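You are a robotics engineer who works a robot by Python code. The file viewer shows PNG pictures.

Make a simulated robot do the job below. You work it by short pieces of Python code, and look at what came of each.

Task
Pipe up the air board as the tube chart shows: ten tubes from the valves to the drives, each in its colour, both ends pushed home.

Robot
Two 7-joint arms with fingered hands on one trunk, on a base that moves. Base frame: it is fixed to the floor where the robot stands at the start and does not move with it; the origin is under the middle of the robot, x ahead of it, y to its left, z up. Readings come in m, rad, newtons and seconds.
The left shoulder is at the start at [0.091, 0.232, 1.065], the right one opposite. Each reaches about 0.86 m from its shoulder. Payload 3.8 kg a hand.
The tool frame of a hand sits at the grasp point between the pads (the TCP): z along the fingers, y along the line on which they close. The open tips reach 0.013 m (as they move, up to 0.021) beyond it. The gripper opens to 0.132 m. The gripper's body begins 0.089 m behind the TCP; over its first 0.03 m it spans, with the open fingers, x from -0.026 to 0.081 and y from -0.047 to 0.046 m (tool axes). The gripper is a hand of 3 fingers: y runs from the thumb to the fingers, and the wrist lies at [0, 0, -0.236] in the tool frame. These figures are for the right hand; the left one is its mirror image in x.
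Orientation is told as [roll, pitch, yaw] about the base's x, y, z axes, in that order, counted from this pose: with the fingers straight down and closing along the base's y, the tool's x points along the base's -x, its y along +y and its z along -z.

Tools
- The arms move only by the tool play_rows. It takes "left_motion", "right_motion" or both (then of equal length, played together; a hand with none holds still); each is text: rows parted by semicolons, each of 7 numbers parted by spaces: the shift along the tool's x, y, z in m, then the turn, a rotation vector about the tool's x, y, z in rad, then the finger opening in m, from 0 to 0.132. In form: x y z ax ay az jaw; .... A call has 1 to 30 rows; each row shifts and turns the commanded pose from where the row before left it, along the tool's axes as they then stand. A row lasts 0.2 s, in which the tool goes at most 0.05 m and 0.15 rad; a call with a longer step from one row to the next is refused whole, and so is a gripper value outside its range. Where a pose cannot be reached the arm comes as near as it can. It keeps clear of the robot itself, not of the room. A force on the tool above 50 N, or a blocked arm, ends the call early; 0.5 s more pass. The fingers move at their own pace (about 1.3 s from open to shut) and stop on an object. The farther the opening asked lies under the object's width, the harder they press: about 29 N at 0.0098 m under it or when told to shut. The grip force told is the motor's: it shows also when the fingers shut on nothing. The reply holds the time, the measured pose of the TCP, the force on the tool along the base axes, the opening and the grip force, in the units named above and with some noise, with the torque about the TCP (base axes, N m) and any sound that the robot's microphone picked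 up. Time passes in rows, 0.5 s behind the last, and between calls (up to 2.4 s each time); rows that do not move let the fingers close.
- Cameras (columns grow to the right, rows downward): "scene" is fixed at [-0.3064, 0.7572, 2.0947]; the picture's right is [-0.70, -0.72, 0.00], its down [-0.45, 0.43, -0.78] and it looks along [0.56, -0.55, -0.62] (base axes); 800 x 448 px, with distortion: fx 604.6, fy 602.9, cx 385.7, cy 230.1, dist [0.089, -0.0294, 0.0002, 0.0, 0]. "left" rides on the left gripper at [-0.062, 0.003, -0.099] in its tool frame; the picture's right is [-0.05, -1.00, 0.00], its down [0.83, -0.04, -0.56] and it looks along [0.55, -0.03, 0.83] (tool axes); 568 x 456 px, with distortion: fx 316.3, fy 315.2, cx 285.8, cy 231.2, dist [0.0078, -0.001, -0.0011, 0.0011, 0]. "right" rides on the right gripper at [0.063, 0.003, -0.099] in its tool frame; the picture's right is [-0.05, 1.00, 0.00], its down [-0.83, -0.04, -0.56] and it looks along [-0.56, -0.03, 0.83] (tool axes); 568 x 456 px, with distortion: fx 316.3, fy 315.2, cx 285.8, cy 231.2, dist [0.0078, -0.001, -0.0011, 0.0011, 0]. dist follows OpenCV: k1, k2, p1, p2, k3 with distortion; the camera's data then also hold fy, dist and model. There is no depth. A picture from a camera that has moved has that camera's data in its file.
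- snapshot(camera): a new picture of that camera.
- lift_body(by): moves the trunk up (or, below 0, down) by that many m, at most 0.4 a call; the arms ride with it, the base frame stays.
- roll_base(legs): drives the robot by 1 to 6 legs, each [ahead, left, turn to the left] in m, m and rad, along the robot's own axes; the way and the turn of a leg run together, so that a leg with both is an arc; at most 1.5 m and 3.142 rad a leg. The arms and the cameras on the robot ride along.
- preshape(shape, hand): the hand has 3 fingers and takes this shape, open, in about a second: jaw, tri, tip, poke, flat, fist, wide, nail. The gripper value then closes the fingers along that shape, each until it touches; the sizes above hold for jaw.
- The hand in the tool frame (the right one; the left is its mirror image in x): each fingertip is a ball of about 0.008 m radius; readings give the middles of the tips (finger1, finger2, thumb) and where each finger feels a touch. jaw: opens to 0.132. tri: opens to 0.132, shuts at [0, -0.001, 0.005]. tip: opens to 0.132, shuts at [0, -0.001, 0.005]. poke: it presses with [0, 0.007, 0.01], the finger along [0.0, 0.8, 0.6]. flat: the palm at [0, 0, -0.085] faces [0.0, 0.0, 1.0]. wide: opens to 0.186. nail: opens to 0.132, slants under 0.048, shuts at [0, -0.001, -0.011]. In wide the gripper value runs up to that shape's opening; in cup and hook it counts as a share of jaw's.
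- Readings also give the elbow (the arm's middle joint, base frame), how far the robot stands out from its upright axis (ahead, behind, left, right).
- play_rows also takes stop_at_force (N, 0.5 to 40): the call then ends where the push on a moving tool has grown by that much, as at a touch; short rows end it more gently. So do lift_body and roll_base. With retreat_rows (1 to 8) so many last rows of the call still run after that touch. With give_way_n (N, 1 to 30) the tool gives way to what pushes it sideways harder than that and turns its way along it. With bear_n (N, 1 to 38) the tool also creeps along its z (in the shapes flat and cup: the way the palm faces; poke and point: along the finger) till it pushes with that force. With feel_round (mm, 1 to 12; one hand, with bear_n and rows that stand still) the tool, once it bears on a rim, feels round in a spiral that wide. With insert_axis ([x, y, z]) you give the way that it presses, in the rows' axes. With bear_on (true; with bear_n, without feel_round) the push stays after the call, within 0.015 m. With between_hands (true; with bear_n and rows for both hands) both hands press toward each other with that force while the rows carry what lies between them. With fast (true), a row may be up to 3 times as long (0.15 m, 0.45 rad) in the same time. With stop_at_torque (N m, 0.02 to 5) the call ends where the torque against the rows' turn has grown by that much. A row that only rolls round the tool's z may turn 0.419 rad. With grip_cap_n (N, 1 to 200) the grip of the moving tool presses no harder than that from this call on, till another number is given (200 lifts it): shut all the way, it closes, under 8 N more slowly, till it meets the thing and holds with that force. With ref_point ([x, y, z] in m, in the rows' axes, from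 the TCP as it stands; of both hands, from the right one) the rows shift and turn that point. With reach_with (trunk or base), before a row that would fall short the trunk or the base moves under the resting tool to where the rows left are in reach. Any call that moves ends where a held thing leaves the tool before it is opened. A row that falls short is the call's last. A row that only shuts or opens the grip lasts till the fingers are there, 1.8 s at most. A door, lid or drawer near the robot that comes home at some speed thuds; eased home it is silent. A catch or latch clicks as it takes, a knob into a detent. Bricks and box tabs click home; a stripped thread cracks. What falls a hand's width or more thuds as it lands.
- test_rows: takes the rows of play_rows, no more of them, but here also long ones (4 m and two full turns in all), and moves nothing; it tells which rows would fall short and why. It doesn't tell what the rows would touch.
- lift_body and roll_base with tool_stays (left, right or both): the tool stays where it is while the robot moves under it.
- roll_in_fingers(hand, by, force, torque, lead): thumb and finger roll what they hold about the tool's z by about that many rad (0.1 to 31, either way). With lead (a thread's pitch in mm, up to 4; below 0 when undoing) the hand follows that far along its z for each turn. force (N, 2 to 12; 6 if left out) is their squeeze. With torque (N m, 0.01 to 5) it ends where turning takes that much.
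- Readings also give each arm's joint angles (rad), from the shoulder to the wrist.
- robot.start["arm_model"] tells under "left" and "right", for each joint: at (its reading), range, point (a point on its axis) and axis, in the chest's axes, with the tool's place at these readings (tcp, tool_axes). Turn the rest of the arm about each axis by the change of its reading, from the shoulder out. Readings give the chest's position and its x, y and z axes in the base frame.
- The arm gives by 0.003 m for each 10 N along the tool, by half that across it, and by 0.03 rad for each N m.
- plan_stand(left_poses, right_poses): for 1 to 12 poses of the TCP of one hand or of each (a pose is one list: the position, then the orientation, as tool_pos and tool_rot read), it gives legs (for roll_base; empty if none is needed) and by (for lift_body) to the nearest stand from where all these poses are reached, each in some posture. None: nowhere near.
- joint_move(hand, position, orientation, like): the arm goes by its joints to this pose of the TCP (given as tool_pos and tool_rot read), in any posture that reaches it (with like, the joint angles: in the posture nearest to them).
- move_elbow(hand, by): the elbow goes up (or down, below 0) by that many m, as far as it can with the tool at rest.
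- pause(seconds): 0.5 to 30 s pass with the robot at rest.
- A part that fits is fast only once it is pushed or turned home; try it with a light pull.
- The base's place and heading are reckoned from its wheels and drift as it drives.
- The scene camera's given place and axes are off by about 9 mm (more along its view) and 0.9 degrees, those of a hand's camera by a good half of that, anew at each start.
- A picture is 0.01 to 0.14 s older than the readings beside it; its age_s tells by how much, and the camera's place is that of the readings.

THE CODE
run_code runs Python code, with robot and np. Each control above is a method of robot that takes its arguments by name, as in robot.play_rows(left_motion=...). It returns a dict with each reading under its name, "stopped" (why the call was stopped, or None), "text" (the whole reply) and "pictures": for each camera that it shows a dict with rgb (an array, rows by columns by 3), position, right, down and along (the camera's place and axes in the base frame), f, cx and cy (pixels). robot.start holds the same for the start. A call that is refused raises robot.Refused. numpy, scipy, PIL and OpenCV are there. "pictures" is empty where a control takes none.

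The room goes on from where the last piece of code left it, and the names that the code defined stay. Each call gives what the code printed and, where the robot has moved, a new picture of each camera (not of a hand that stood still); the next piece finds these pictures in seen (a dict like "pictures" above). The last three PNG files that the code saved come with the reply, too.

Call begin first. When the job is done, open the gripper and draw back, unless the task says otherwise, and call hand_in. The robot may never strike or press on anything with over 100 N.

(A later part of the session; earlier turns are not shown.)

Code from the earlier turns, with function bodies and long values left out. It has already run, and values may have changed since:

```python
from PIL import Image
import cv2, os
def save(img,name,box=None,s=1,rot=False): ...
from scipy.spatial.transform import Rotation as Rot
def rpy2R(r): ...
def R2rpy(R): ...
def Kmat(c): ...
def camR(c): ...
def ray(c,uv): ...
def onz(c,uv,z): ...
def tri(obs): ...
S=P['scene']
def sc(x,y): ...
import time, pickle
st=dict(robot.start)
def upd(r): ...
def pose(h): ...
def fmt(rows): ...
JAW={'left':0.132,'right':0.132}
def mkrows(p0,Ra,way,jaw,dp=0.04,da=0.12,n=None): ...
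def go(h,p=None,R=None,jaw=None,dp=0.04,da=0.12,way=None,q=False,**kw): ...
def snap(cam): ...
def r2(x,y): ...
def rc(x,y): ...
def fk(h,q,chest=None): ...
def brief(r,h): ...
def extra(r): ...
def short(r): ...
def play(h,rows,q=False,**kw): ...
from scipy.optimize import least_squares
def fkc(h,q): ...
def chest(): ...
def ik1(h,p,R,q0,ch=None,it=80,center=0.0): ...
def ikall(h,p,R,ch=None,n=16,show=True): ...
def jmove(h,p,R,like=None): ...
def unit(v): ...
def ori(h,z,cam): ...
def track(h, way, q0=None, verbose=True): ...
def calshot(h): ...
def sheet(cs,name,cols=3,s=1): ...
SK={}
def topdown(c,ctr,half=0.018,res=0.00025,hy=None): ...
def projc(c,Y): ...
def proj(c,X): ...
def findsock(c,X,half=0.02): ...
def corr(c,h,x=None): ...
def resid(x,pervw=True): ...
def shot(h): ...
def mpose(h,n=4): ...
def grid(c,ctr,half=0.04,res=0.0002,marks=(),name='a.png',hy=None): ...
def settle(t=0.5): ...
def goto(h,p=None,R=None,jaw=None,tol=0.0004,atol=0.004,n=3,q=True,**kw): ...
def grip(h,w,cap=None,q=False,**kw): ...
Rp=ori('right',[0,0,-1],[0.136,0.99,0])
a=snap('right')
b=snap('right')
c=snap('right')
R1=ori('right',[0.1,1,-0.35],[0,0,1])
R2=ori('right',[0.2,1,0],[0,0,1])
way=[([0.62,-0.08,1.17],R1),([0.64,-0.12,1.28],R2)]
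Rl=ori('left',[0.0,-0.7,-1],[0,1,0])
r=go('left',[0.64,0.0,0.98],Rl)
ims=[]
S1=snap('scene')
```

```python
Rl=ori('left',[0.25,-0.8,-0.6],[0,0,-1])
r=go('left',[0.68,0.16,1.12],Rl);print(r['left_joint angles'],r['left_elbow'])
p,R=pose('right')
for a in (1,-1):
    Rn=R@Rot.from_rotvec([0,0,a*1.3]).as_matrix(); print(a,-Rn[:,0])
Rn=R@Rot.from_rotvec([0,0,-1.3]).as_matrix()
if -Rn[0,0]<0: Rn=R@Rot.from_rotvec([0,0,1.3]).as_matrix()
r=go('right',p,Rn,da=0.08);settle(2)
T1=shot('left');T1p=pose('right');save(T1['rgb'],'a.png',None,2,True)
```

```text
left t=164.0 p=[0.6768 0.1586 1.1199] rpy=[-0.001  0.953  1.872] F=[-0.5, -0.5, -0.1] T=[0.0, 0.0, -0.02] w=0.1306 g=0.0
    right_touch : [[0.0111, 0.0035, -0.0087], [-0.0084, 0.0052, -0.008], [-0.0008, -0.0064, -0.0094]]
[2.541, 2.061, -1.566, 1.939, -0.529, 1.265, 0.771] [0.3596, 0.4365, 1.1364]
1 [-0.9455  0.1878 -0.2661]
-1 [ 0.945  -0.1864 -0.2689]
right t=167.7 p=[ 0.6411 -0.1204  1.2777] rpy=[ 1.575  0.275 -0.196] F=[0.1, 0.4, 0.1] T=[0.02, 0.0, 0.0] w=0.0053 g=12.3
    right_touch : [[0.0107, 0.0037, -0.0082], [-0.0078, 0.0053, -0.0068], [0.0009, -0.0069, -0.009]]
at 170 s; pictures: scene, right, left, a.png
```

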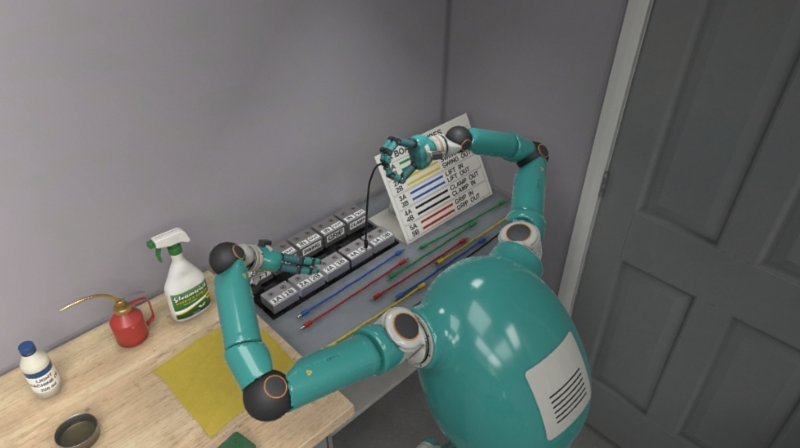

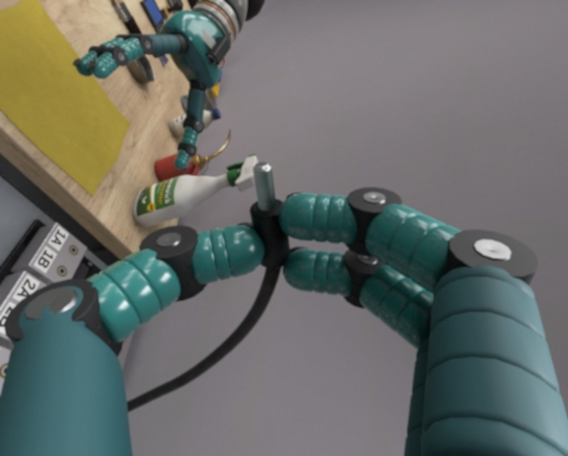

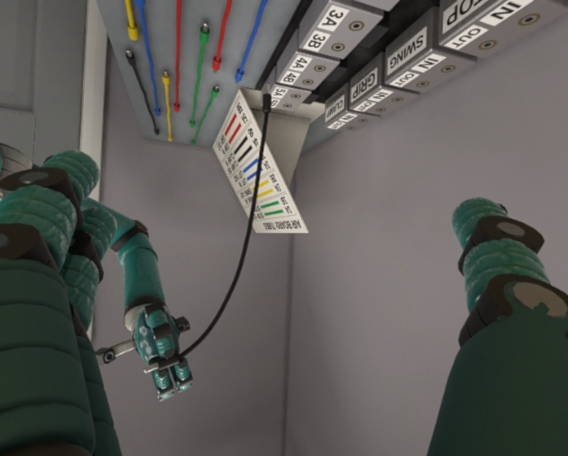

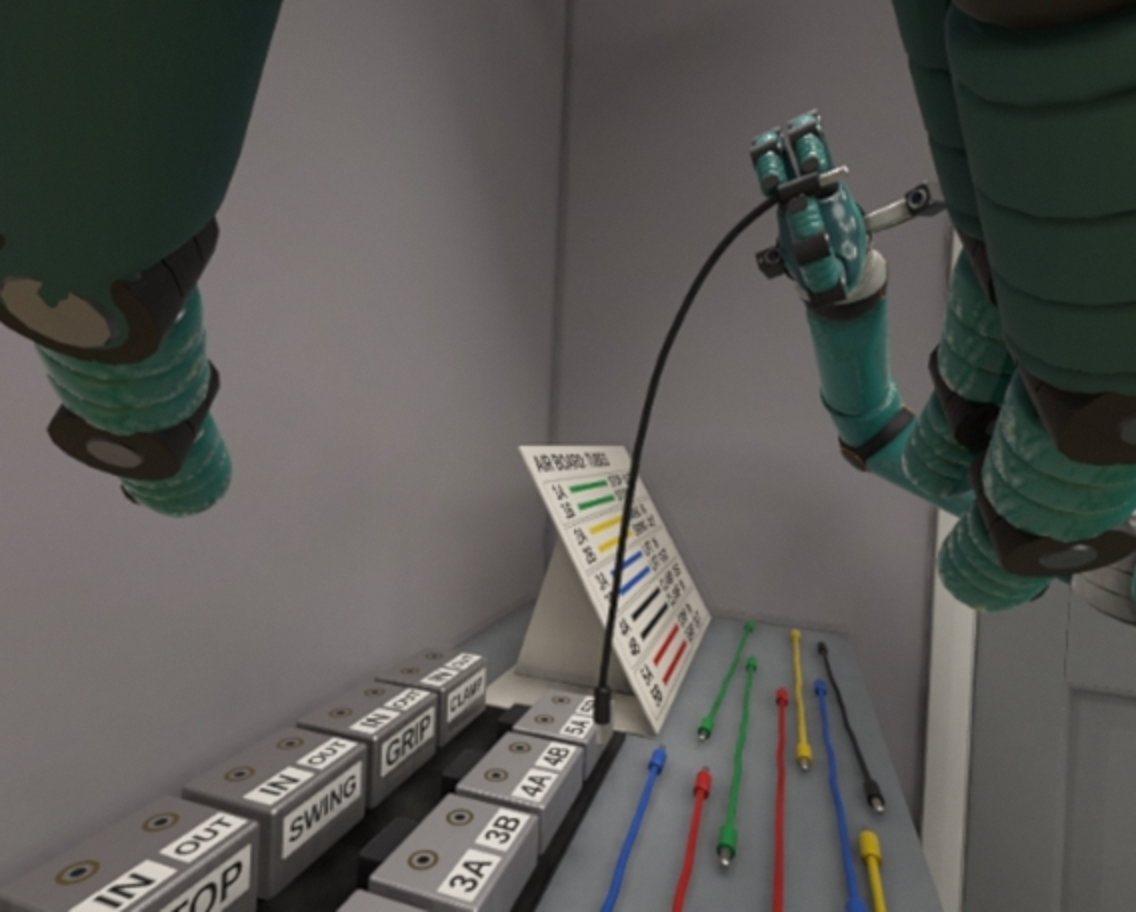

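```python
r=go('right',p,R,da=0.08)
def onplane(c,uv,p0,n):
    o,d=ray(c,uv); return o+d*((p0-o)@n)/(d@n)
pp,RR=T1p; p0=pp+RR@[0,0,-0.008]
pts=np.array([onplane(T1,r2(*u),p0,RR[:,2]) for u in [(847,170),(820,180),(779,197),(740,225),(700,281),(668,345),(645,425),(628,520),(615,610),(603,688),(601,722),(600,742)]])
hx=unit(-RR[:,0]*[1,1,0]); q2=np.c_[(pts-p0)@hx,pts[:,2]-p0[2]];print(q2, np.cumsum(np.linalg.norm(np.diff(q2,axis=0),axis=1)))
def elastica(th0,l3,mend,L=0.35,N=35):
    from scipy.optimize import minimize
    ds=L/N; wts=(np.arange(N)[::-1]+0.5)*ds+mend
    def E(th):
        d=np.diff(np.r_[th0,th]); k=np.ones(N);k[0]=2
        e=0.5*l3*(k*d*d).sum()/ds+(wts*np.sin(th)).sum()*ds+mend*0.014*np.sin(th[-1])
        gd=l3*k*d/ds; g=gd-np.r_[gd[1:],0]+wts*np.cos(th)*ds; g[-1]+=mend*0.014*np.cos(th[-1]); return e*1e3,g*1e3
    th=minimize(E,np.linspace(th0,-1.3,N),jac=True,method='BFGS').x
    xy=np.cumsum(np.c_[np.cos(th),np.sin(th)]*ds,0); return np.vstack([[0,0],xy]),th
best=[]
for l in (0.12,0.14,0.16,0.18,0.2):
    for me in (0,0.1,0.2,0.4,0.7):
        xy,th=elastica(-0.30,l**3,me); xy=xy+q2[2]
        xs=np.interp(np.linspace(0,35,700),range(36),xy[:,0]);ys=np.interp(np.linspace(0,35,700),range(36),xy[:,1])
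        best.append((np.mean([np.hypot(xs-a,ys-b).min() for a,b in q2[3:10]]),l,me))
print(sorted(best)[:5])
_,l,me=min(best)
for a in (90,70,50,30,0):
    xy,th=elastica(np.radians(a),l**3,me);print(a,'end',xy[-1],'top',xy[:,1].max().round(3),'end angle',np.degrees(th[-1]).round(0))
```

```text
right t=173.6 p=[ 0.6408 -0.1228  1.2794] rpy=[2.352 1.565 0.586] F=[-0.1, 0.4, -0.2] T=[-0.01, -0.01, 0.01] w=0.0053 g=11.8
    right_touch : [[0.0111, 0.0043, -0.0088], [-0.0084, 0.0049, -0.0061], [0.0015, -0.0065, -0.0079]]
[[-0.0281  0.0097]
 [-0.0139  0.0064]
 [ 0.0087  0.0001]
 [ 0.0313 -0.0136]
 [ 0.0551 -0.0459]
 [ 0.0746 -0.086 ]
 [ 0.0882 -0.1387]
 [ 0.0974 -0.2031]
 [ 0.104  -0.2651]
 [ 0.1104 -0.3199]
 [ 0.1108 -0.3435]
 [ 0.1109 -0.3573]] [0.0145 0.038  0.0644 0.1046 0.1491 0.2035 0.2686 0.331  0.3862 0.4097 0.4235]
[(np.float64(0.0024849888058725714), 0.14, 0.2), (np.float64(0.0027814433575134054), 0.16, 0.4), (np.float64(0.003167722920995835), 0.18, 0.7), (np.float64(0.006654032226339717), 0.12, 0), (np.float64(0.006715126350109883), 0.12, 0.1)]
90 end [ 0.1694 -0.1899] top 0.041 end angle -81.0
70 end [ 0.1645 -0.2192] top 0.027 end angle -83.0
50 end [ 0.1551 -0.2468] top 0.015 end angle -84.0
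30 end [ 0.1416 -0.2722] top 0.006 end angle -85.0
0 end [ 0.1144 -0.3048] top 0.0 end angle -86.0
at 174 s; pictures: scene, right
```

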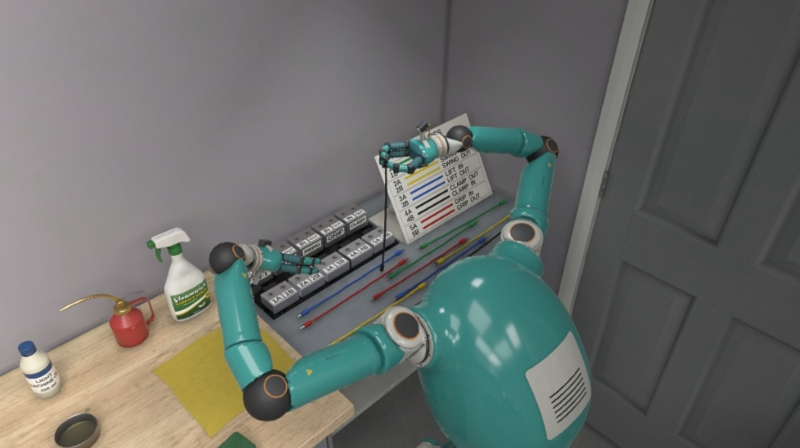

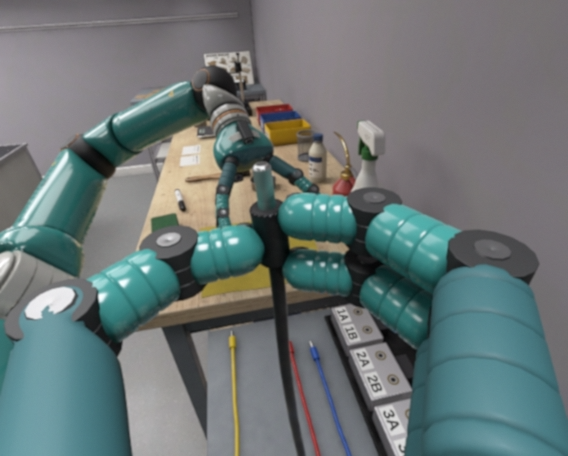

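```python
r=grip('right',0.0,cap=7,q=True)
SL,SR,TL,TR,UR=0.022,0.006,0.015,0.0029,0.0029
def cmap(rgb,col):
    im=np.asarray(rgb).astype(np.float32);R_,G,B=im[...,0],im[...,1],im[...,2];V=im.max(-1)+8
    if col=='red': m=(R_-np.maximum(G,B))/V/0.55
    elif col=='green': m=np.minimum(G-B,G-R_)/V/0.33
    elif col=='blue': m=np.minimum(B-G,B-R_)/V/0.42
    elif col=='yellow': m=(np.minimum(R_,G)-B)/V/0.55
    else: m=(95-V)/45
    return np.clip(m,0,1)
def tealmask(rgb):
    im=np.asarray(rgb).astype(np.float32);R_,G,B=im[...,0],im[...,1],im[...,2];V=im.max(-1)+8
    m=((np.minimum(G,B)-R_)/V>0.2)&(np.abs(G-B)/V<0.2)
    m=cv2.morphologyEx(m.astype(np.uint8),cv2.MORPH_OPEN,np.ones((3,3),np.uint8))
    return cv2.dilate(m,np.ones((5,5),np.uint8))>0
ANG=np.linspace(0,2*np.pi,16,endpoint=False)
def hull(c,a,b,rad):
    d=unit(b-a);e1=unit(np.cross(d,c['position']-a));e2=np.cross(d,e1)
    ring=rad*(np.outer(np.cos(ANG),e1)+np.outer(np.sin(ANG),e2))
    uv=proj(c,np.vstack([a+ring,b+ring])); return uv[cv2.convexHull(uv.astype(np.float32),returnPoints=False)[:,0]]
def sdf(H,px):
    E=np.roll(H,-1,0)-H;N=np.c_[E[:,1],-E[:,0]];N/=np.linalg.norm(N,axis=1)[:,None]+1e-12
    off=(N*H).sum(1)
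    if (N@H.mean(0)-off).max()>0: N=-N;off=-off
    return (px@N.T-off).max(1)
def soft(s,w): return 1/(1+np.exp(np.clip(s/w,-30,30)))
def fitplug(cams,col,c0,d0,search=0.0,wd=1.0,wp=0.0,tl=0.016):
    c0=np.array(c0,float);d0=unit(d0);cp=c0.copy();dp_=d0.copy()
    maps=[cmap(c['rgb'],col) for c in cams];occ=[tealmask(c['rgb']) for c in cams]
    for stage,(mg,w) in enumerate([(9,2.0),(5,0.6),(4,0.6)]):
        e1=unit(np.cross(d0,[0.3,0.8,0.1]));e2=np.cross(d0,e1);dat=[]
        for c,m,o in zip(cams,maps,occ):
            H=hull(c,c0+d0*(SL/2),c0-d0*(SL/2+tl*0.7),SR)
            lo=np.maximum(H.min(0)-mg-1,0).astype(int);hi=np.minimum(H.max(0)+mg+1,[567,455]).astype(int)
            if (hi<=lo).any(): continue
            U,V=np.meshgrid(np.arange(lo[0],hi[0]+1),np.arange(lo[1],hi[1]+1));px=np.c_[U.ravel(),V.ravel()]
            k=(sdf(H,px)<mg)&~o[px[:,1],px[:,0]]
            k&=(sdf(hull(c,c0+d0*SL/2,c0+d0*(SL/2+TL),TR),px)>1.0)
            px=px[k];mm=cv2.GaussianBlur(m,(0,0),3) if stage==0 else m
            dat.append((c,px.astype(float),mm[px[:,1],px[:,0]]))
        def f(x):
            cc=c0+x[:3]*1e-3;d=unit(d0+e1*x[3]*0.05+e2*x[4]*0.05);out=[]
            for c,px,val in dat:
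                s=np.minimum(sdf(hull(c,cc+d*SL/2,cc-d*SL/2,SR+0.0002),px),sdf(hull(c,cc-d*SL/2,cc-d*(SL/2+tl*1.6),UR+0.0001),px))
                out.append(soft(s,w)-val)
            out.append((d-dp_)*wd*5);out.append((cc-cp)*(wp*1000+20))
            return np.concatenate(out)
        so=least_squares(lambda x:f(x-10),np.full(5,10.),diff_step=2e-3,loss='soft_l1',f_scale=0.4,max_nfev=20);x=so.x-10
        c0=c0+x[:3]*1e-3;d0=unit(d0+e1*x[3]*0.05+e2*x[4]*0.05)
    return c0,d0,float(np.sqrt((so.fun**2).mean()))
def overlay(c,cc,d,half=45,s=5,marks=()):
    u=proj(c,cc)[0];x0,y0=int(u[0]-half),int(u[1]-half)
    im=np.array(Image.fromarray(np.asarray(c['rgb'])).crop((x0,y0,x0+2*half,y0+2*half)).resize((2*half*s,2*half*s),Image.BICUBIC))
    if d is not None:
      for a,b,rad in((cc+d*SL/2,cc-d*SL/2,SR),(cc+d*SL/2,cc+d*(SL/2+TL),TR)):
        H=(hull(c,a,b,rad)-[x0,y0]+.5)*s-.5;cv2.polylines(im,[np.round(H).astype(np.int32)],True,(255,0,255),1,cv2.LINE_AA)
    for X in marks:
        q=(proj(c,X)[0]-[x0,y0]+.5)*s-.5;cv2.drawMarker(im,(int(q[0]),int(q[1])),(0,255,255),cv2.MARKER_CROSS,14,1)
    return im
GP=np.array([0,0.0034,0.0046])
def gpose(h,c,d,az,th,s=0.0045):
    # hand pose for the groove grip: plug centre c, tip direction d, wrist leaning toward az by th
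    d=unit(d);a=np.array(az,float);a=unit(a-d*(a@d))
    R=ori(h,d*np.cos(th)-a*np.sin(th),a*np.cos(th)+d*np.sin(th))
    return np.array(c)-d*s-R@GP,R
def azv(deg): return np.array([np.cos(np.radians(deg)),np.sin(np.radians(deg)),0])
DOWN=np.array([0,0,-1.]);TH=np.radians(27)
p,R=pose('right');c0=p+R@[0,0,-0.008]+[0,0,-0.372];print(c0)
cams=[]
for a in (60,125):
    pg,Rg=gpose('left',c0,DOWN,azv(a),np.radians(33));pv=pg+azv(a)*0.05+[0,0,0.03]
    track('left',[(pv,Rg)]);r=go('left',pv,Rg,jaw=0.07,q=True);settle();cams.append(shot('left'))
save(np.hstack([overlay(c,c0,DOWN,70,4) for c in cams]),'a.png')
```

```text
[ 0.6393 -0.1306  0.9073]
track left min margin 0.46 err 0.0000 [ 2.15  1.15 -1.35  1.92 -0.87  1.2   0.63] [0.61 0.3  1.14]
track left min margin 0.00 err 0.0361 [ 2.31  1.26 -1.34  2.51 -1.66  1.06  2.57] [0.58 0.32 1.18]
left t=181.3 p=[ 0.6223 -0.0843  0.9447] rpy=[0.003 0.569 2.044] F=[0.1, 0.2, -0.1] T=[0.02, -0.01, -0.02] w=0.0701 g=0.0
    left hand out of reach, approached as far as the arm can : row 10 (row 10: joint 1, 4 at its end (1 is at the shoulder); short by 0.006 m and 0.105 rad)
    right_touch : [[0.0113, 0.0039, -0.0093], [-0.0078, 0.0045, -0.006], [0.0, -0.0068, -0.0079]]
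at 182 s; pictures: scene, right, left, a.png
```

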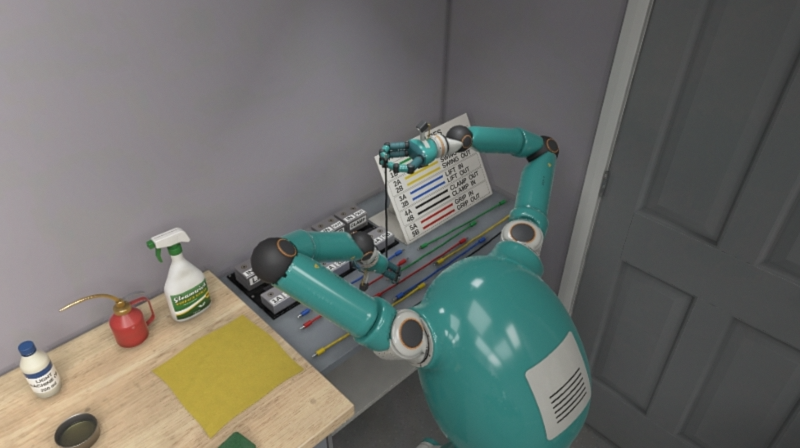

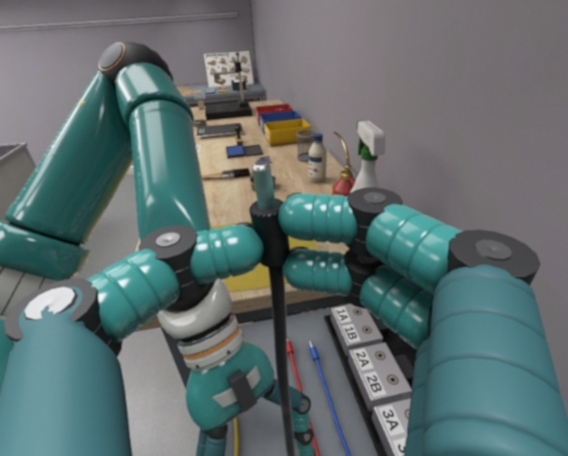

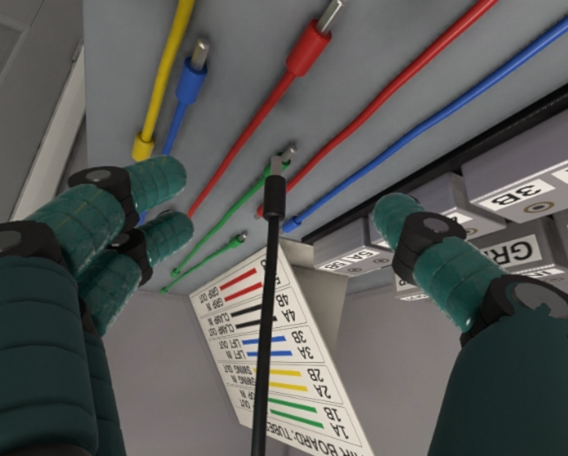

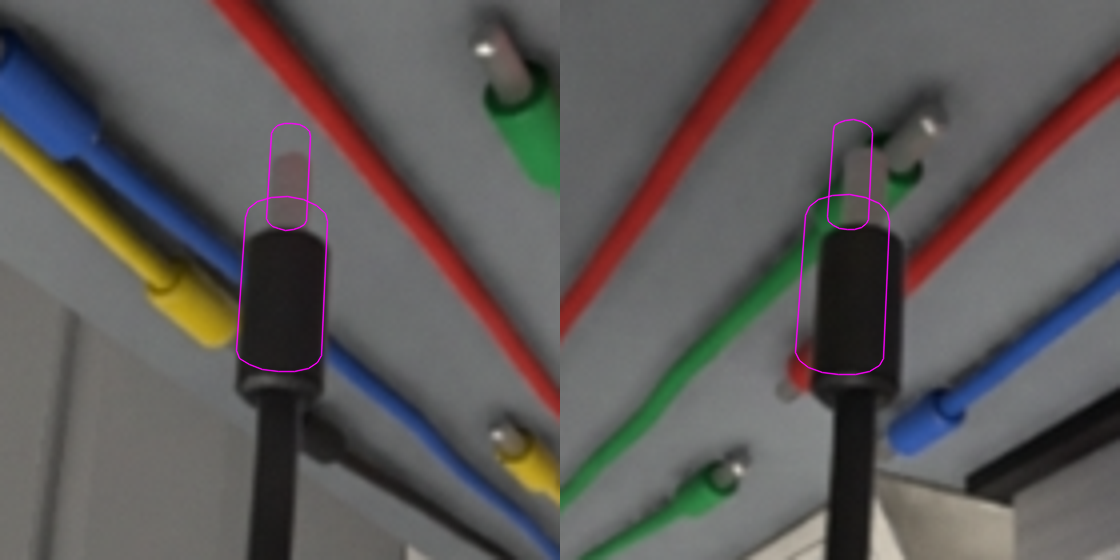

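```python
t0=time.time();cc,d,e=fitplug(cams,'black',c0+[0,0,0.004],DOWN);print(cc,d,e,time.time()-t0)
ims=[overlay(c,cc,d) for c in cams]
pg,Rg=gpose('left',cc,d,azv(80),TH)
r=go('left',pg+azv(80)*0.04+[0,0,0.005],Rg,jaw=0.04,q=True);settle()
r=goto('left',pg,Rg,dp=0.01,q=False);print(r['left_joint angles'])
c=shot('left');ims.append(overlay(c,cc,d));save(np.hstack(ims),'a.png')
```

```text
[ 0.6409 -0.1285  0.9136] [-0.0163  0.0082 -0.9998] 0.2322495244989344 0.5259485244750977
left t=188.0 p=[ 0.6451 -0.1281  0.922 ] rpy=[0.021 0.473 1.406] F=[-0.7, 0.1, 1.1] T=[-0.03, 0.0, 0.01] w=0.0406 g=0.1
    left_mean force : [0.01, 0.0, -0.12]
    right_mean force : [-0.15, 0.27, -0.38]
    right_touch : [[0.0117, 0.004, -0.0091], [-0.0079, 0.0053, -0.0061], [0.0004, -0.0067, -0.008]]
[2.492, 1.07, -1.733, 2.112, -0.986, 0.84, 1.155]
at 188 s; pictures: scene, left, a.png
```

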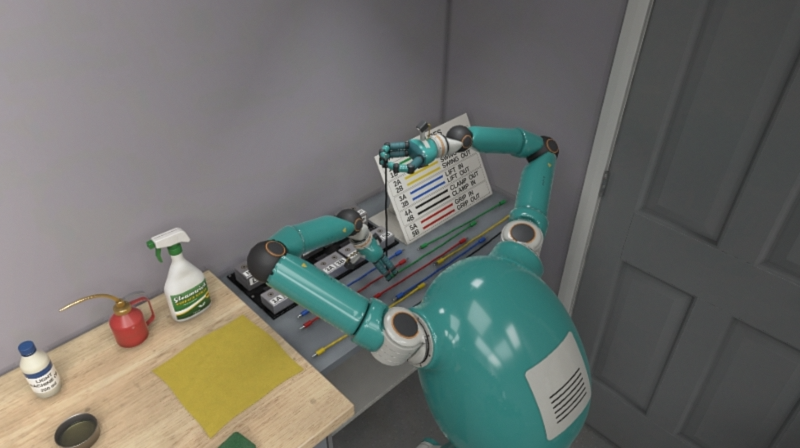

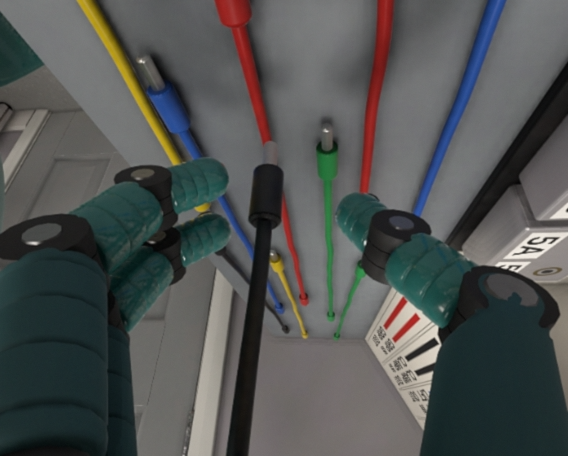

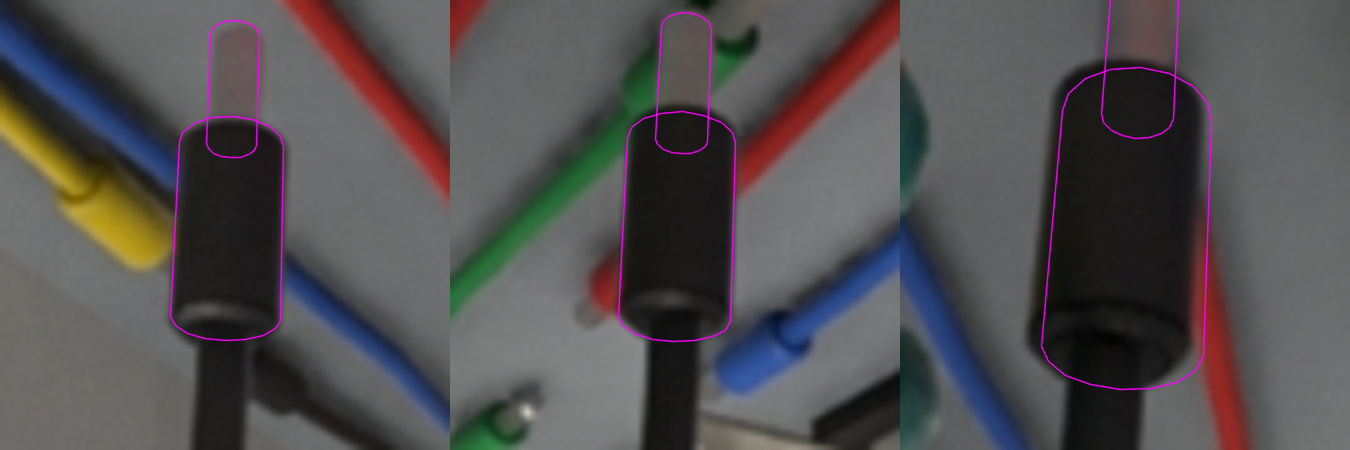

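```python
def inhand(h,c,cc,d):
    p,R=c['tp'],c['tR']; return R.T@(cc-p),R.T@d
cc,d,e=fitplug([c],'black',cc,d,wp=1,wd=3);print(inhand('left',c,cc,d))
ims=[overlay(c,cc,d,55,4)]
for cap in (5,15):
    r=grip('left',0.0,cap=cap);settle()
    c=shot('left');cc,d,e=fitplug([c],'black',cc,d,wp=0.3,wd=1);print(inhand('left',c,cc,d),e);ims.append(overlay(c,cc,d,55,4))
save(np.hstack(ims),'a.png')
```

```text
(array([-0.0024,  0.0049,  0.0095]), array([-0.5099, -0.022 ,  0.86  ]))
left t=190.4 p=[ 0.6451 -0.1281  0.9219] rpy=[0.024 0.472 1.406] F=[0.5, 0.1, 0.3] T=[0.02, 0.0, 0.0] w=0.0034 g=4.8
    left_mean force : [0.06, 0.22, -0.05]
    left_touch : [[-0.0059, 0.0041, 0.0085], [0.0068, 0.0038, 0.0022], [0.0005, -0.005, 0.0042]]
    right_mean force : [0.06, 0.12, -0.43]
    right_touch : [[0.0111, 0.0042, -0.0092], [-0.0076, 0.0049, -0.0061], [0.0, -0.0077, -0.0082]]
    tips [[-0.0117, 0.0062, 0.005], [0.0117, 0.0086, 0.0057], [0.0003, -0.0117, 0.0034]]
(array([-0.0011, -0.0001,  0.0088]), array([-0.3447, -0.049 ,  0.9374])) 0.10412245528185118
left t=191.8 p=[ 0.6451 -0.1281  0.9219] rpy=[0.024 0.472 1.406] F=[-0.5, -0.3, 0.2] T=[-0.03, 0.01, 0.01] w=0.0026 g=10.6
    left_mean force : [0.21, 0.37, 0.09]
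    left_touch : [[-0.005, 0.0008, 0.0037], [0.0069, 0.0051, 0.0042], [0.0006, -0.0032, 0.0025]]
    right_mean force : [0.07, -0.08, -0.13]
    right_touch : [[0.0113, 0.0044, -0.0092], [-0.0084, 0.0051, -0.006], [0.0007, -0.0075, -0.0079]]
    tips [[-0.0117, -0.0003, 0.0023], [0.0117, 0.0086, 0.0057], [0.0003, -0.0093, 0.0028]]
(array([-0.0006,  0.0028,  0.0088]), array([-0.3359, -0.0437,  0.9409])) 0.16223910638276837
at 192 s; pictures: scene, left, a.png
```

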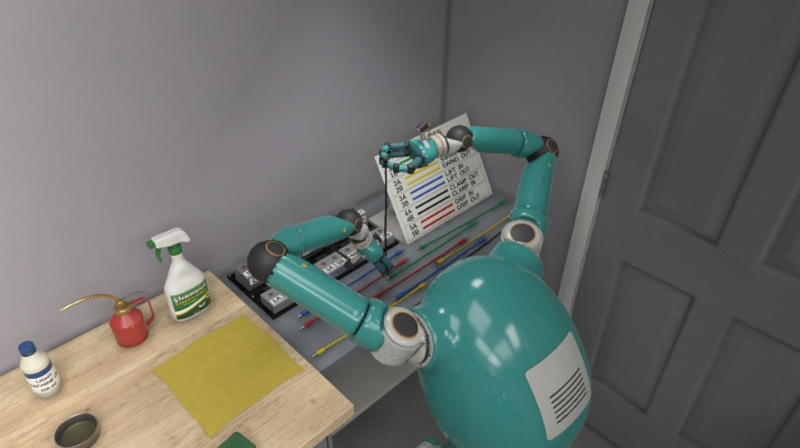

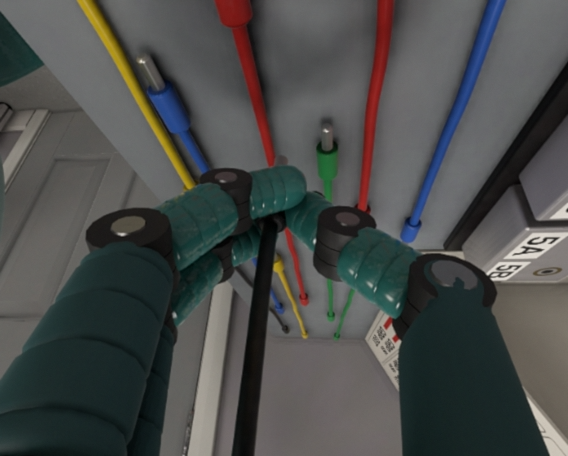

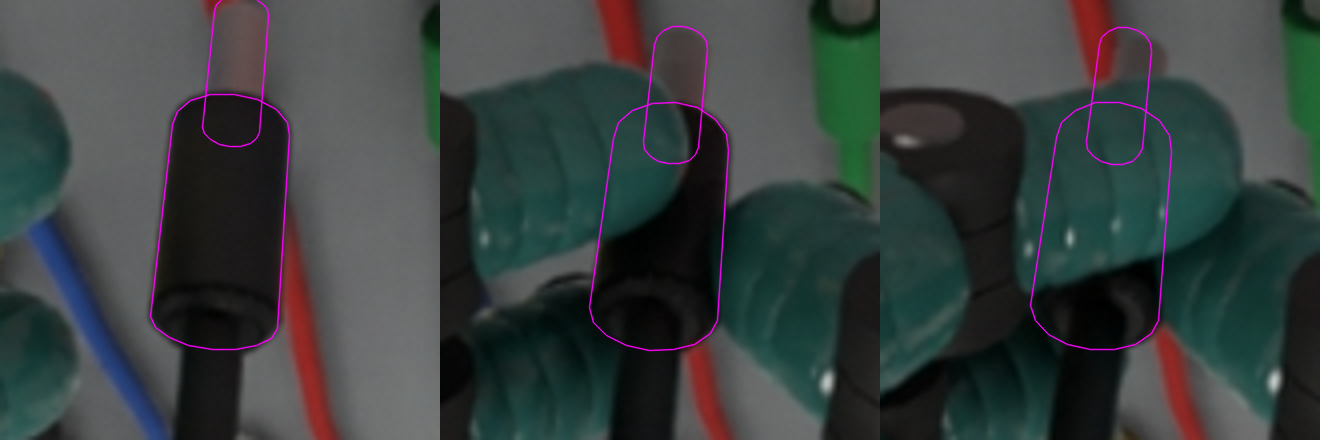

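```python
def touch_axis(h,n=4):
    T=[];F=[]
    for i in range(n):
        r=settle(); t=r.get(h+'_touch')
        if t and all(x is not None for x in t): T.append(t);F.append(r[h+'_fingertips'])
    if not T: return None
    T=np.mean(T,0);F=np.mean(F,0);N=T-F;ln=np.linalg.norm(N,axis=1);N/=ln[:,None]
    d=np.linalg.svd(N)[2][-1];d*=np.sign(d[2]);ctr=(T+N*0.006).mean(0)
    return ctr,d,ln,F
print(touch_axis('left'))
def plugpose(h,c,d,az,th): return gpose(h,c,d,azv(az),np.radians(th))
for c,d,az in [((0.80,-0.13,1.12),(0,0,-1),90),((0.80,-0.13,1.15),(0.35,0,-1),90),((0.80,-0.13,1.18),(0.7,0,-1),90),((0.72,0.0,1.12),(0,0,-1),90),((0.72,0.0,1.15),(0.2,0.3,-1),100),((0.78,-0.05,1.17),(0.5,0.3,-1),120),((0.78,-0.05,1.19),(0.8,0.5,-1),120)]:
    p_,R_=plugpose('left',c,d,az,14);print(c,d,az,end=' ');track('left',[(p_,R_)])
for n in ('CLAMP_OUT','GRIP_IN','STOP_IN','LIFT_IN'):
    p_,R_=plugpose('left',SK[n]+[0,0,0.011],DOWN,100,14);print(n,end=' ');track('left',[(p_,R_)])
print(st['chest position'])
```

```text
(array([0.0007, 0.0028, 0.0048]), array([-0.3435, -0.1672,  0.9241]), array([0.0075, 0.0065, 0.0063]), array([[-0.0122, -0.0006,  0.002 ],
       [ 0.0126,  0.0089,  0.0058],
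       [ 0.0003, -0.0093,  0.0028]]))
(0.8, -0.13, 1.12) (0, 0, -1) 90 track left min margin 0.27 err 0.0000 [ 2.6   0.69 -1.4   1.   -0.98  1.73  0.98] [0.62 0.13 1.24]
(0.8, -0.13, 1.15) (0.35, 0, -1) 90 track left min margin 0.35 err 0.0000 [ 2.62  0.82 -1.29  1.34 -1.25  1.59  1.13] [0.61 0.17 1.25]
(0.8, -0.13, 1.18) (0.7, 0, -1) 90 track left min margin 0.33 err 0.0000 [ 2.64  0.89 -1.23  1.56 -1.47  1.53  1.24] [0.6  0.19 1.26]
(0.72, 0.0, 1.12) (0, 0, -1) 90 track left min margin 0.26 err 0.0000 [ 2.55  1.18 -1.3   1.58 -0.92  1.75  1.11] [0.57 0.28 1.23]
(0.72, 0.0, 1.15) (0.2, 0.3, -1) 100 track left min margin 0.12 err 0.0000 [ 2.71  1.06 -1.34  1.63 -1.13  1.88  1.38] [0.57 0.24 1.27]
(0.78, -0.05, 1.17) (0.5, 0.3, -1) 120 track left min margin 0.24 err 0.0000 [ 2.72  0.96 -1.34  1.63 -1.44  1.75  1.71] [0.58 0.21 1.28]
(0.78, -0.05, 1.19) (0.8, 0.5, -1) 120 track left min margin 0.19 err 0.0000 [ 2.76  0.92 -1.34  1.73 -1.61  1.81  1.75] [0.57 0.2  1.29]
CLAMP_OUT track left min margin 0.00 err 0.0608 [ 2.33  0.   -1.5   0.03 -1.1   1.53  0.71] [ 0.62 -0.06  1.1 ]
GRIP_IN track left min margin 0.04 err 0.0063 [ 2.29  0.21 -1.52  0.08 -1.12  1.59  0.54] [0.65 0.   1.11]
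STOP_IN track left min margin 0.48 err 0.0000 [ 2.2   0.82 -1.51  0.74 -1.13  1.52  0.56] [0.65 0.2  1.13]
LIFT_IN track left min margin 0.42 err 0.0000 [ 2.16  0.93 -1.49  0.65 -1.14  1.59  0.37] [0.64 0.24 1.12]
[0.3055, -0.1151, 1.0517]
at 194 s; pictures: scene
```

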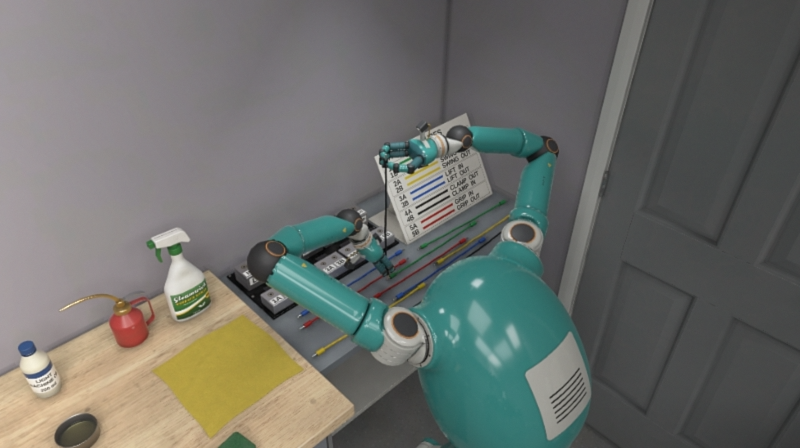

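```python
def bearing2(o1,o2):
    (a,u),(b,v)=ray(*o1),ray(*o2); t=np.linalg.solve(np.c_[u[:2],-v[:2]],(b-a)[:2]); return a[:2]+t[0]*u[:2]
print('wall corner',bearing2((T1,r2(560,250)),(S,(446,80))))
print('door frame',bearing2((T1,r2(950,620)),(S,(598,170))))
print('bottle',bearing2((seen['right'],(368,150)),(S,(174,250))))
print(onplane(S,(168,232),np.array([0,0.38,0]),np.array([0,1.,0])))
pA,RA=pose('right');pB,RB=pose('left')
for sg in (1,-1):
    way=[]
    for a,pp in ((45,(0.62,-0.14,1.25)),(90,(0.60,-0.14,1.17)),(135,(0.61,-0.14,1.06)),(180,(0.63,-0.14,0.98))):
        way.append((pp,RA@Rot.from_rotvec([0,0,sg*np.radians(a)]).as_matrix()))
    print(sg,way[1][1][:,0]);track('right',way)
print(st['right_joint angles'])
```

```text
wall corner [ 1.0604 -0.8869]
door frame [ 0.3843 -0.8369]
bottle [0.8814 0.3294]
[0.7456 0.38   1.2832]
1 [ 0.9812 -0.193   0.0059]
track right min margin 0.00 err 0.0634 [ 0.89  1.43 -0.57  2.51  2.86 -0.1   3.  ] [ 0.47 -0.65  0.99]
-1 [-0.9812  0.193  -0.0059]
track right min margin 0.00 err 0.0540 [ 0.63  0.87 -0.09  2.5   1.66 -0.66 -2.03] [ 0.43 -0.58  0.82]
[2.22, 1.623, -0.932, 2.244, 2.48, -0.314, 1.353]
at 194 s; pictures: none, as the robot has not moved
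```

```python
def nseg(p,R,p1,R1,dp,da): return max(1,int(np.ceil(max(np.linalg.norm(np.array(p1)-p)/dp,np.linalg.norm(Rot.from_matrix(R.T@R1).as_rotvec())/da))))
def go2(wl,wr,dp=0.025,da=0.1,q=False,**kw):
    pl,Rl=pose('left');pr,Rr_=pose('right');L=[];Rw=[]
    for (a,A),(b,B) in zip(wl,wr):
        n=max(nseg(pl,Rl,a,A,dp,da),nseg(pr,Rr_,b,B,dp,da))
        L+=mkrows(pl,Rl,[(a,A)],JAW['left'],n=n);Rw+=mkrows(pr,Rr_,[(b,B)],JAW['right'],n=n)
        pl,Rl,pr,Rr_=np.array(a,float),A,np.array(b,float),B
    for i in range(0,len(L),30):
        r=upd(robot.play_rows(left_motion=fmt(L[i:i+30]),right_motion=fmt(Rw[i:i+30]),**kw))
        if r['stopped'] or short(r): break
    if not q or r['stopped'] or short(r):
        print('left',np.array(r['left_tool_pos']),np.array(r['left_tool_rot']),r['left_grip_width'],r['left_grasp_force']);brief(r,'right')
    return r
RA0=ori('right',[0,1,0],[0,0,1])
wl=[];wr=[]
for phi,b,a in [(20,(0.72,-0.08,0.95),(0.655,-0.08,1.30)),(45,(0.80,-0.04,0.97),(0.66,-0.04,1.295)),(90,(0.86,0,1.0),(0.635,0,1.23)),(135,(0.87,0,1.05),(0.645,0,1.15)),(170,(0.86,0,1.12),(0.67,0,1.08)),(172,(0.85,0,1.15),(0.68,0,0.97))]:
    wl.append(plugpose('left',b,DOWN,90,17))
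    Ra=RA0@Rot.from_rotvec([0,0,-np.radians(phi)]).as_matrix();wr.append((np.array(a)+Ra@[0,0,0.008],Ra))
for k in range(1,7): track('right',wr[:k])
track('left',wl)
```

```text
track right min margin 0.33 err 0.0000 [ 1.96  1.16 -0.53  1.99  2.19 -0.63  1.12] [ 0.61 -0.54  1.11]
track right min margin 0.33 err 0.0000 [ 1.94  0.95 -0.45  1.96  1.89 -0.72  0.86] [ 0.65 -0.49  1.09]
track right min margin 0.33 err 0.0000 [ 1.81  0.81 -0.47  2.13  1.54 -0.7   0.29] [ 0.66 -0.46  1.04]
track right min margin 0.30 err 0.0000 [ 1.61  0.81 -0.54  2.21  1.47 -0.61 -0.61] [ 0.65 -0.47  0.98]
track right min margin 0.30 err 0.0000 [ 1.45  0.8  -0.6   2.17  1.55 -0.54 -1.5 ] [ 0.62 -0.48  0.93]
track right min margin 0.30 err 0.0000 [ 1.19  0.72 -0.65  2.1   1.67 -0.51 -1.97] [ 0.58 -0.49  0.86]
track left min margin 0.12 err 0.0001 [ 2.58  0.82 -1.44  0.74 -0.99  1.89  0.63] [0.61 0.18 1.24]
at 194 s; pictures: none, as the robot has not moved
```

```python
p,R=pose('right');t=robot.test_rows(right_motion=fmt(mkrows(p,R,wr,0.0,dp=1,da=2)));print(t['text'][:600])
for k in range(4):
    r=go2(wl[k:k+1],wr[k:k+1]);print(r['right_joint angles'],r['right_elbow'],r['left_elbow'])
    if r['stopped'] or short(r) or r['right_elbow'][2]<1.0: break
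```

```text
right hand would fall short: row 4, 5, 6 (row 4: the arm would meet the other arm; short by 0.075 m and 0.75 rad; another posture of the arm reaches the last pose; with reach_with the robot looks for a place from which the rows are in reach)
right fingertips at the last pose, as now bent (base frame): [[0.667, -0.002, 0.96], [0.67, -0.003, 0.983], [0.691, -0.004, 0.968]]
left [ 0.7223 -0.0799  0.961 ] [0.    0.296 1.568] 0.0 14.9
right t=195.7 p=[ 0.6557 -0.0713  1.299 ] rpy=[1.567 1.226 0.   ] F=[0.1, -0.7, 0.5] T=[-0.01, -0.01, -0.03] w=0.0056 g=6.6
    right_touch : [[0.0113, 0.0037, -0.0088], [-0.0086, 0.0045, -0.0054], [0.0012, -0.0063, -0.0084]]
[2.082, 1.285, -0.749, 1.997, 2.463, -0.513, 0.901] [0.5892, -0.5596, 1.147] [0.5898, 0.2524, 1.2326]
left [ 0.7226 -0.0812  0.9613] [-0.003  0.295  1.57 ] 0.0 14.7
right t=196.6 p=[ 0.6552 -0.0723  1.298 ] rpy=[1.571 1.228 0.001] F=[-0.1, -0.4, -0.2] T=[-0.02, 0.01, 0.02] w=0.0055 g=7.3 STOP:stopped in row 1 (left hand): the held thing left the tool; the commanded pose is now the measured one
    right_touch : [[0.011, 0.0045, -0.0096], [-0.0073, 0.0054, -0.007], [0.0004, -0.0061, -0.008]]
    stopped in row 1 (left hand) : the held thing left the tool; the commanded pose is now the measured one
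[2.08, 1.285, -0.747, 1.998, 2.459, -0.511, 0.908] [0.5847, -0.5585, 1.1498] [0.5912, 0.2544, 1.2347]
at 197 s; pictures: scene, right, left
```

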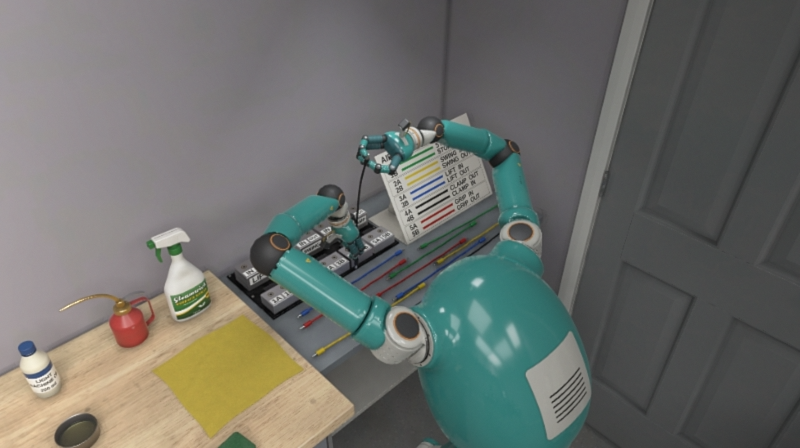

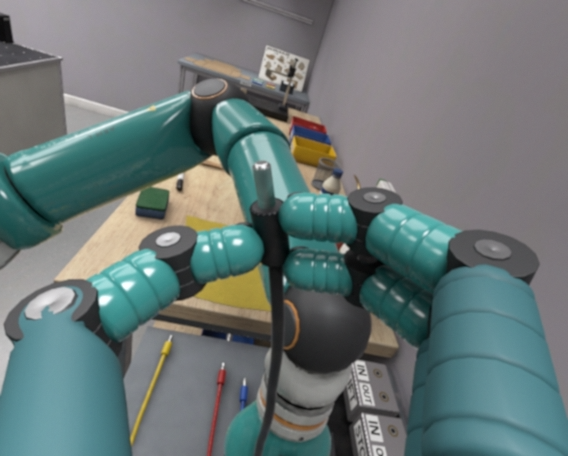

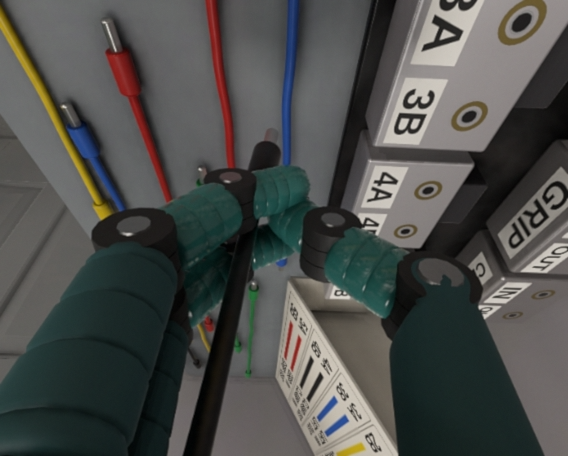

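```python
r=play('left',[[0,0,0,0,0,0,w] for w in (0.01,0.02,0.03,0.04,0.05,0.06,0.07,0.07)])
a=snap('left')
p,R=pose('left')
r=go('left',p+[0,0.07,0.02],R,dp=0.015)
b=snap('left')
RA0=ori('right',[0.3,1,0],[0,0,1])
r=go('right',[0.69,-0.16,1.30],RA0,dp=0.015,da=0.06)
sheet([a,b],'a.png',2)
```

```text
left t=203.6 p=[ 0.7229 -0.0808  0.9612] rpy=[-0.001  0.295  1.57 ] F=[0.0, 0.1, 0.1] T=[-0.02, 0.01, 0.0] w=0.0690 g=0.1
    left_mean force : [0.0, 0.1, 0.17]
    right_mean force : [0.0, 0.03, -0.38]
    right_touch : [[0.0109, 0.0045, -0.0089], [-0.0076, 0.005, -0.0059], [0.0004, -0.0075, -0.0067]]
left t=205.5 p=[ 0.7226 -0.0119  0.9826] rpy=[-0.005  0.298  1.57 ] F=[0.5, -0.1, -1.3] T=[0.0, 0.0, -0.01] w=0.0689 g=0.0
    right_touch : [[0.0105, 0.0042, -0.0096], [-0.0076, 0.0052, -0.0066], [0.0002, -0.0067, -0.0066]]
right t=208.1 p=[ 0.6899 -0.1561  1.2994] rpy=[ 1.728  1.552 -0.116] F=[0.9, 0.2, 0.5] T=[-0.02, -0.01, -0.03] w=0.0003 g=7.3 STOP:stopped in row 8 (right hand): the held thing left the tool; the commanded pose is now the measured one
    heard : thud
    stopped in row 8 (right hand) : the held thing left the tool; the commanded pose is now the measured one
at 208 s; pictures: scene, right, left, a.png
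```

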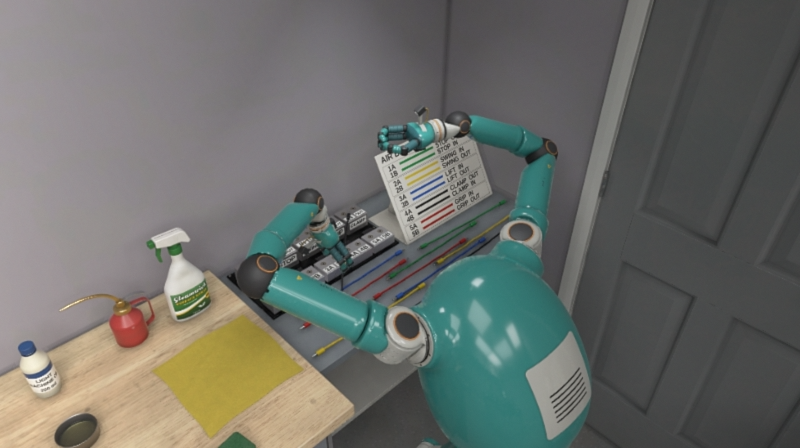

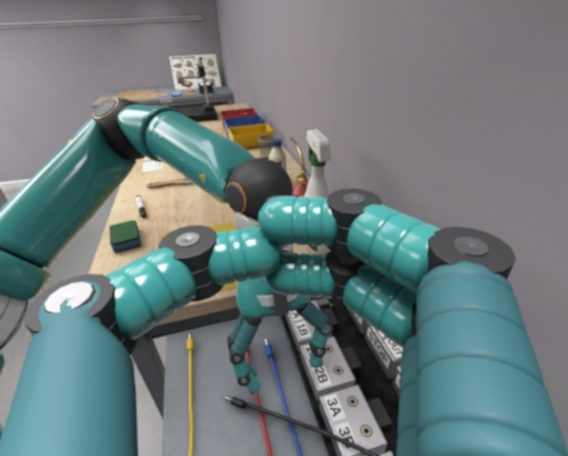

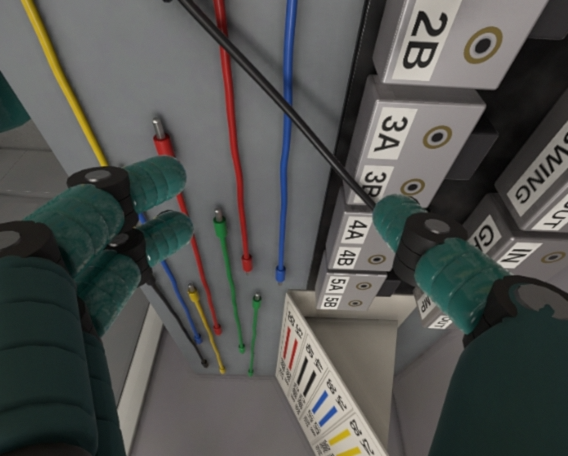

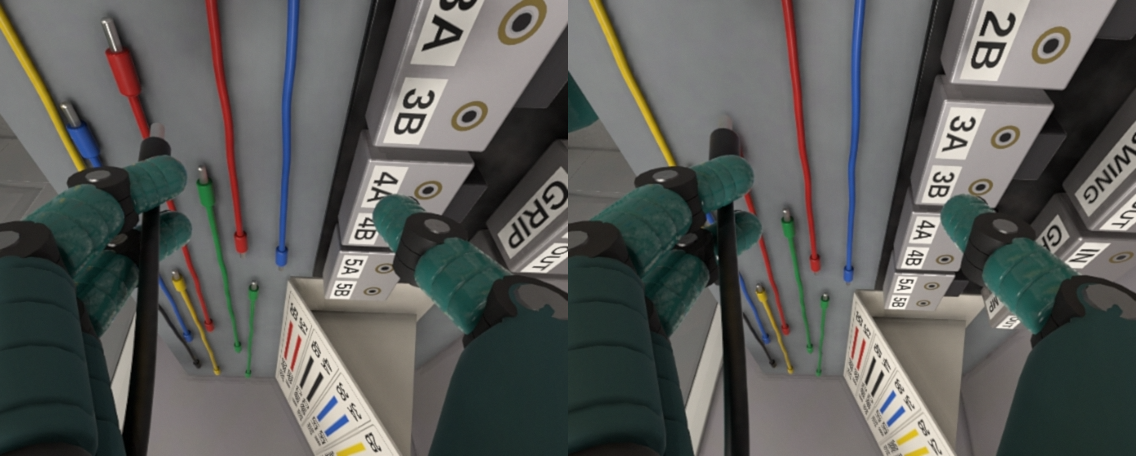

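```python
r=go('right',[0.62,-0.36,1.2],ori('right',[0.5,0.6,-0.5],[0,0,1]),jaw=0.04)
r=go('left',way=[([0.72,0.0,1.05],pose('left')[1]),([0.74,-0.06,1.06],ori('left',[0.55,0,-1],[1,0,0]))],jaw=0.132);settle()
c=shot('left');save(c['rgb'],'a.png',None,2)
```

```text
right t=210.4 p=[ 0.6209 -0.3617  1.197 ] rpy=[-0.005  1.003 -2.27 ] F=[0.0, 0.2, -0.3] T=[0.02, 0.0, -0.01] w=0.0397 g=0.1
left t=214.1 p=[ 0.7387 -0.0597  1.0609] rpy=[ 0.001 -0.501 -0.002] F=[-0.2, -0.4, 0.3] T=[-0.01, 0.0, 0.02] w=0.1317 g=0.1
at 215 s; pictures: scene, right, left, a.png
```

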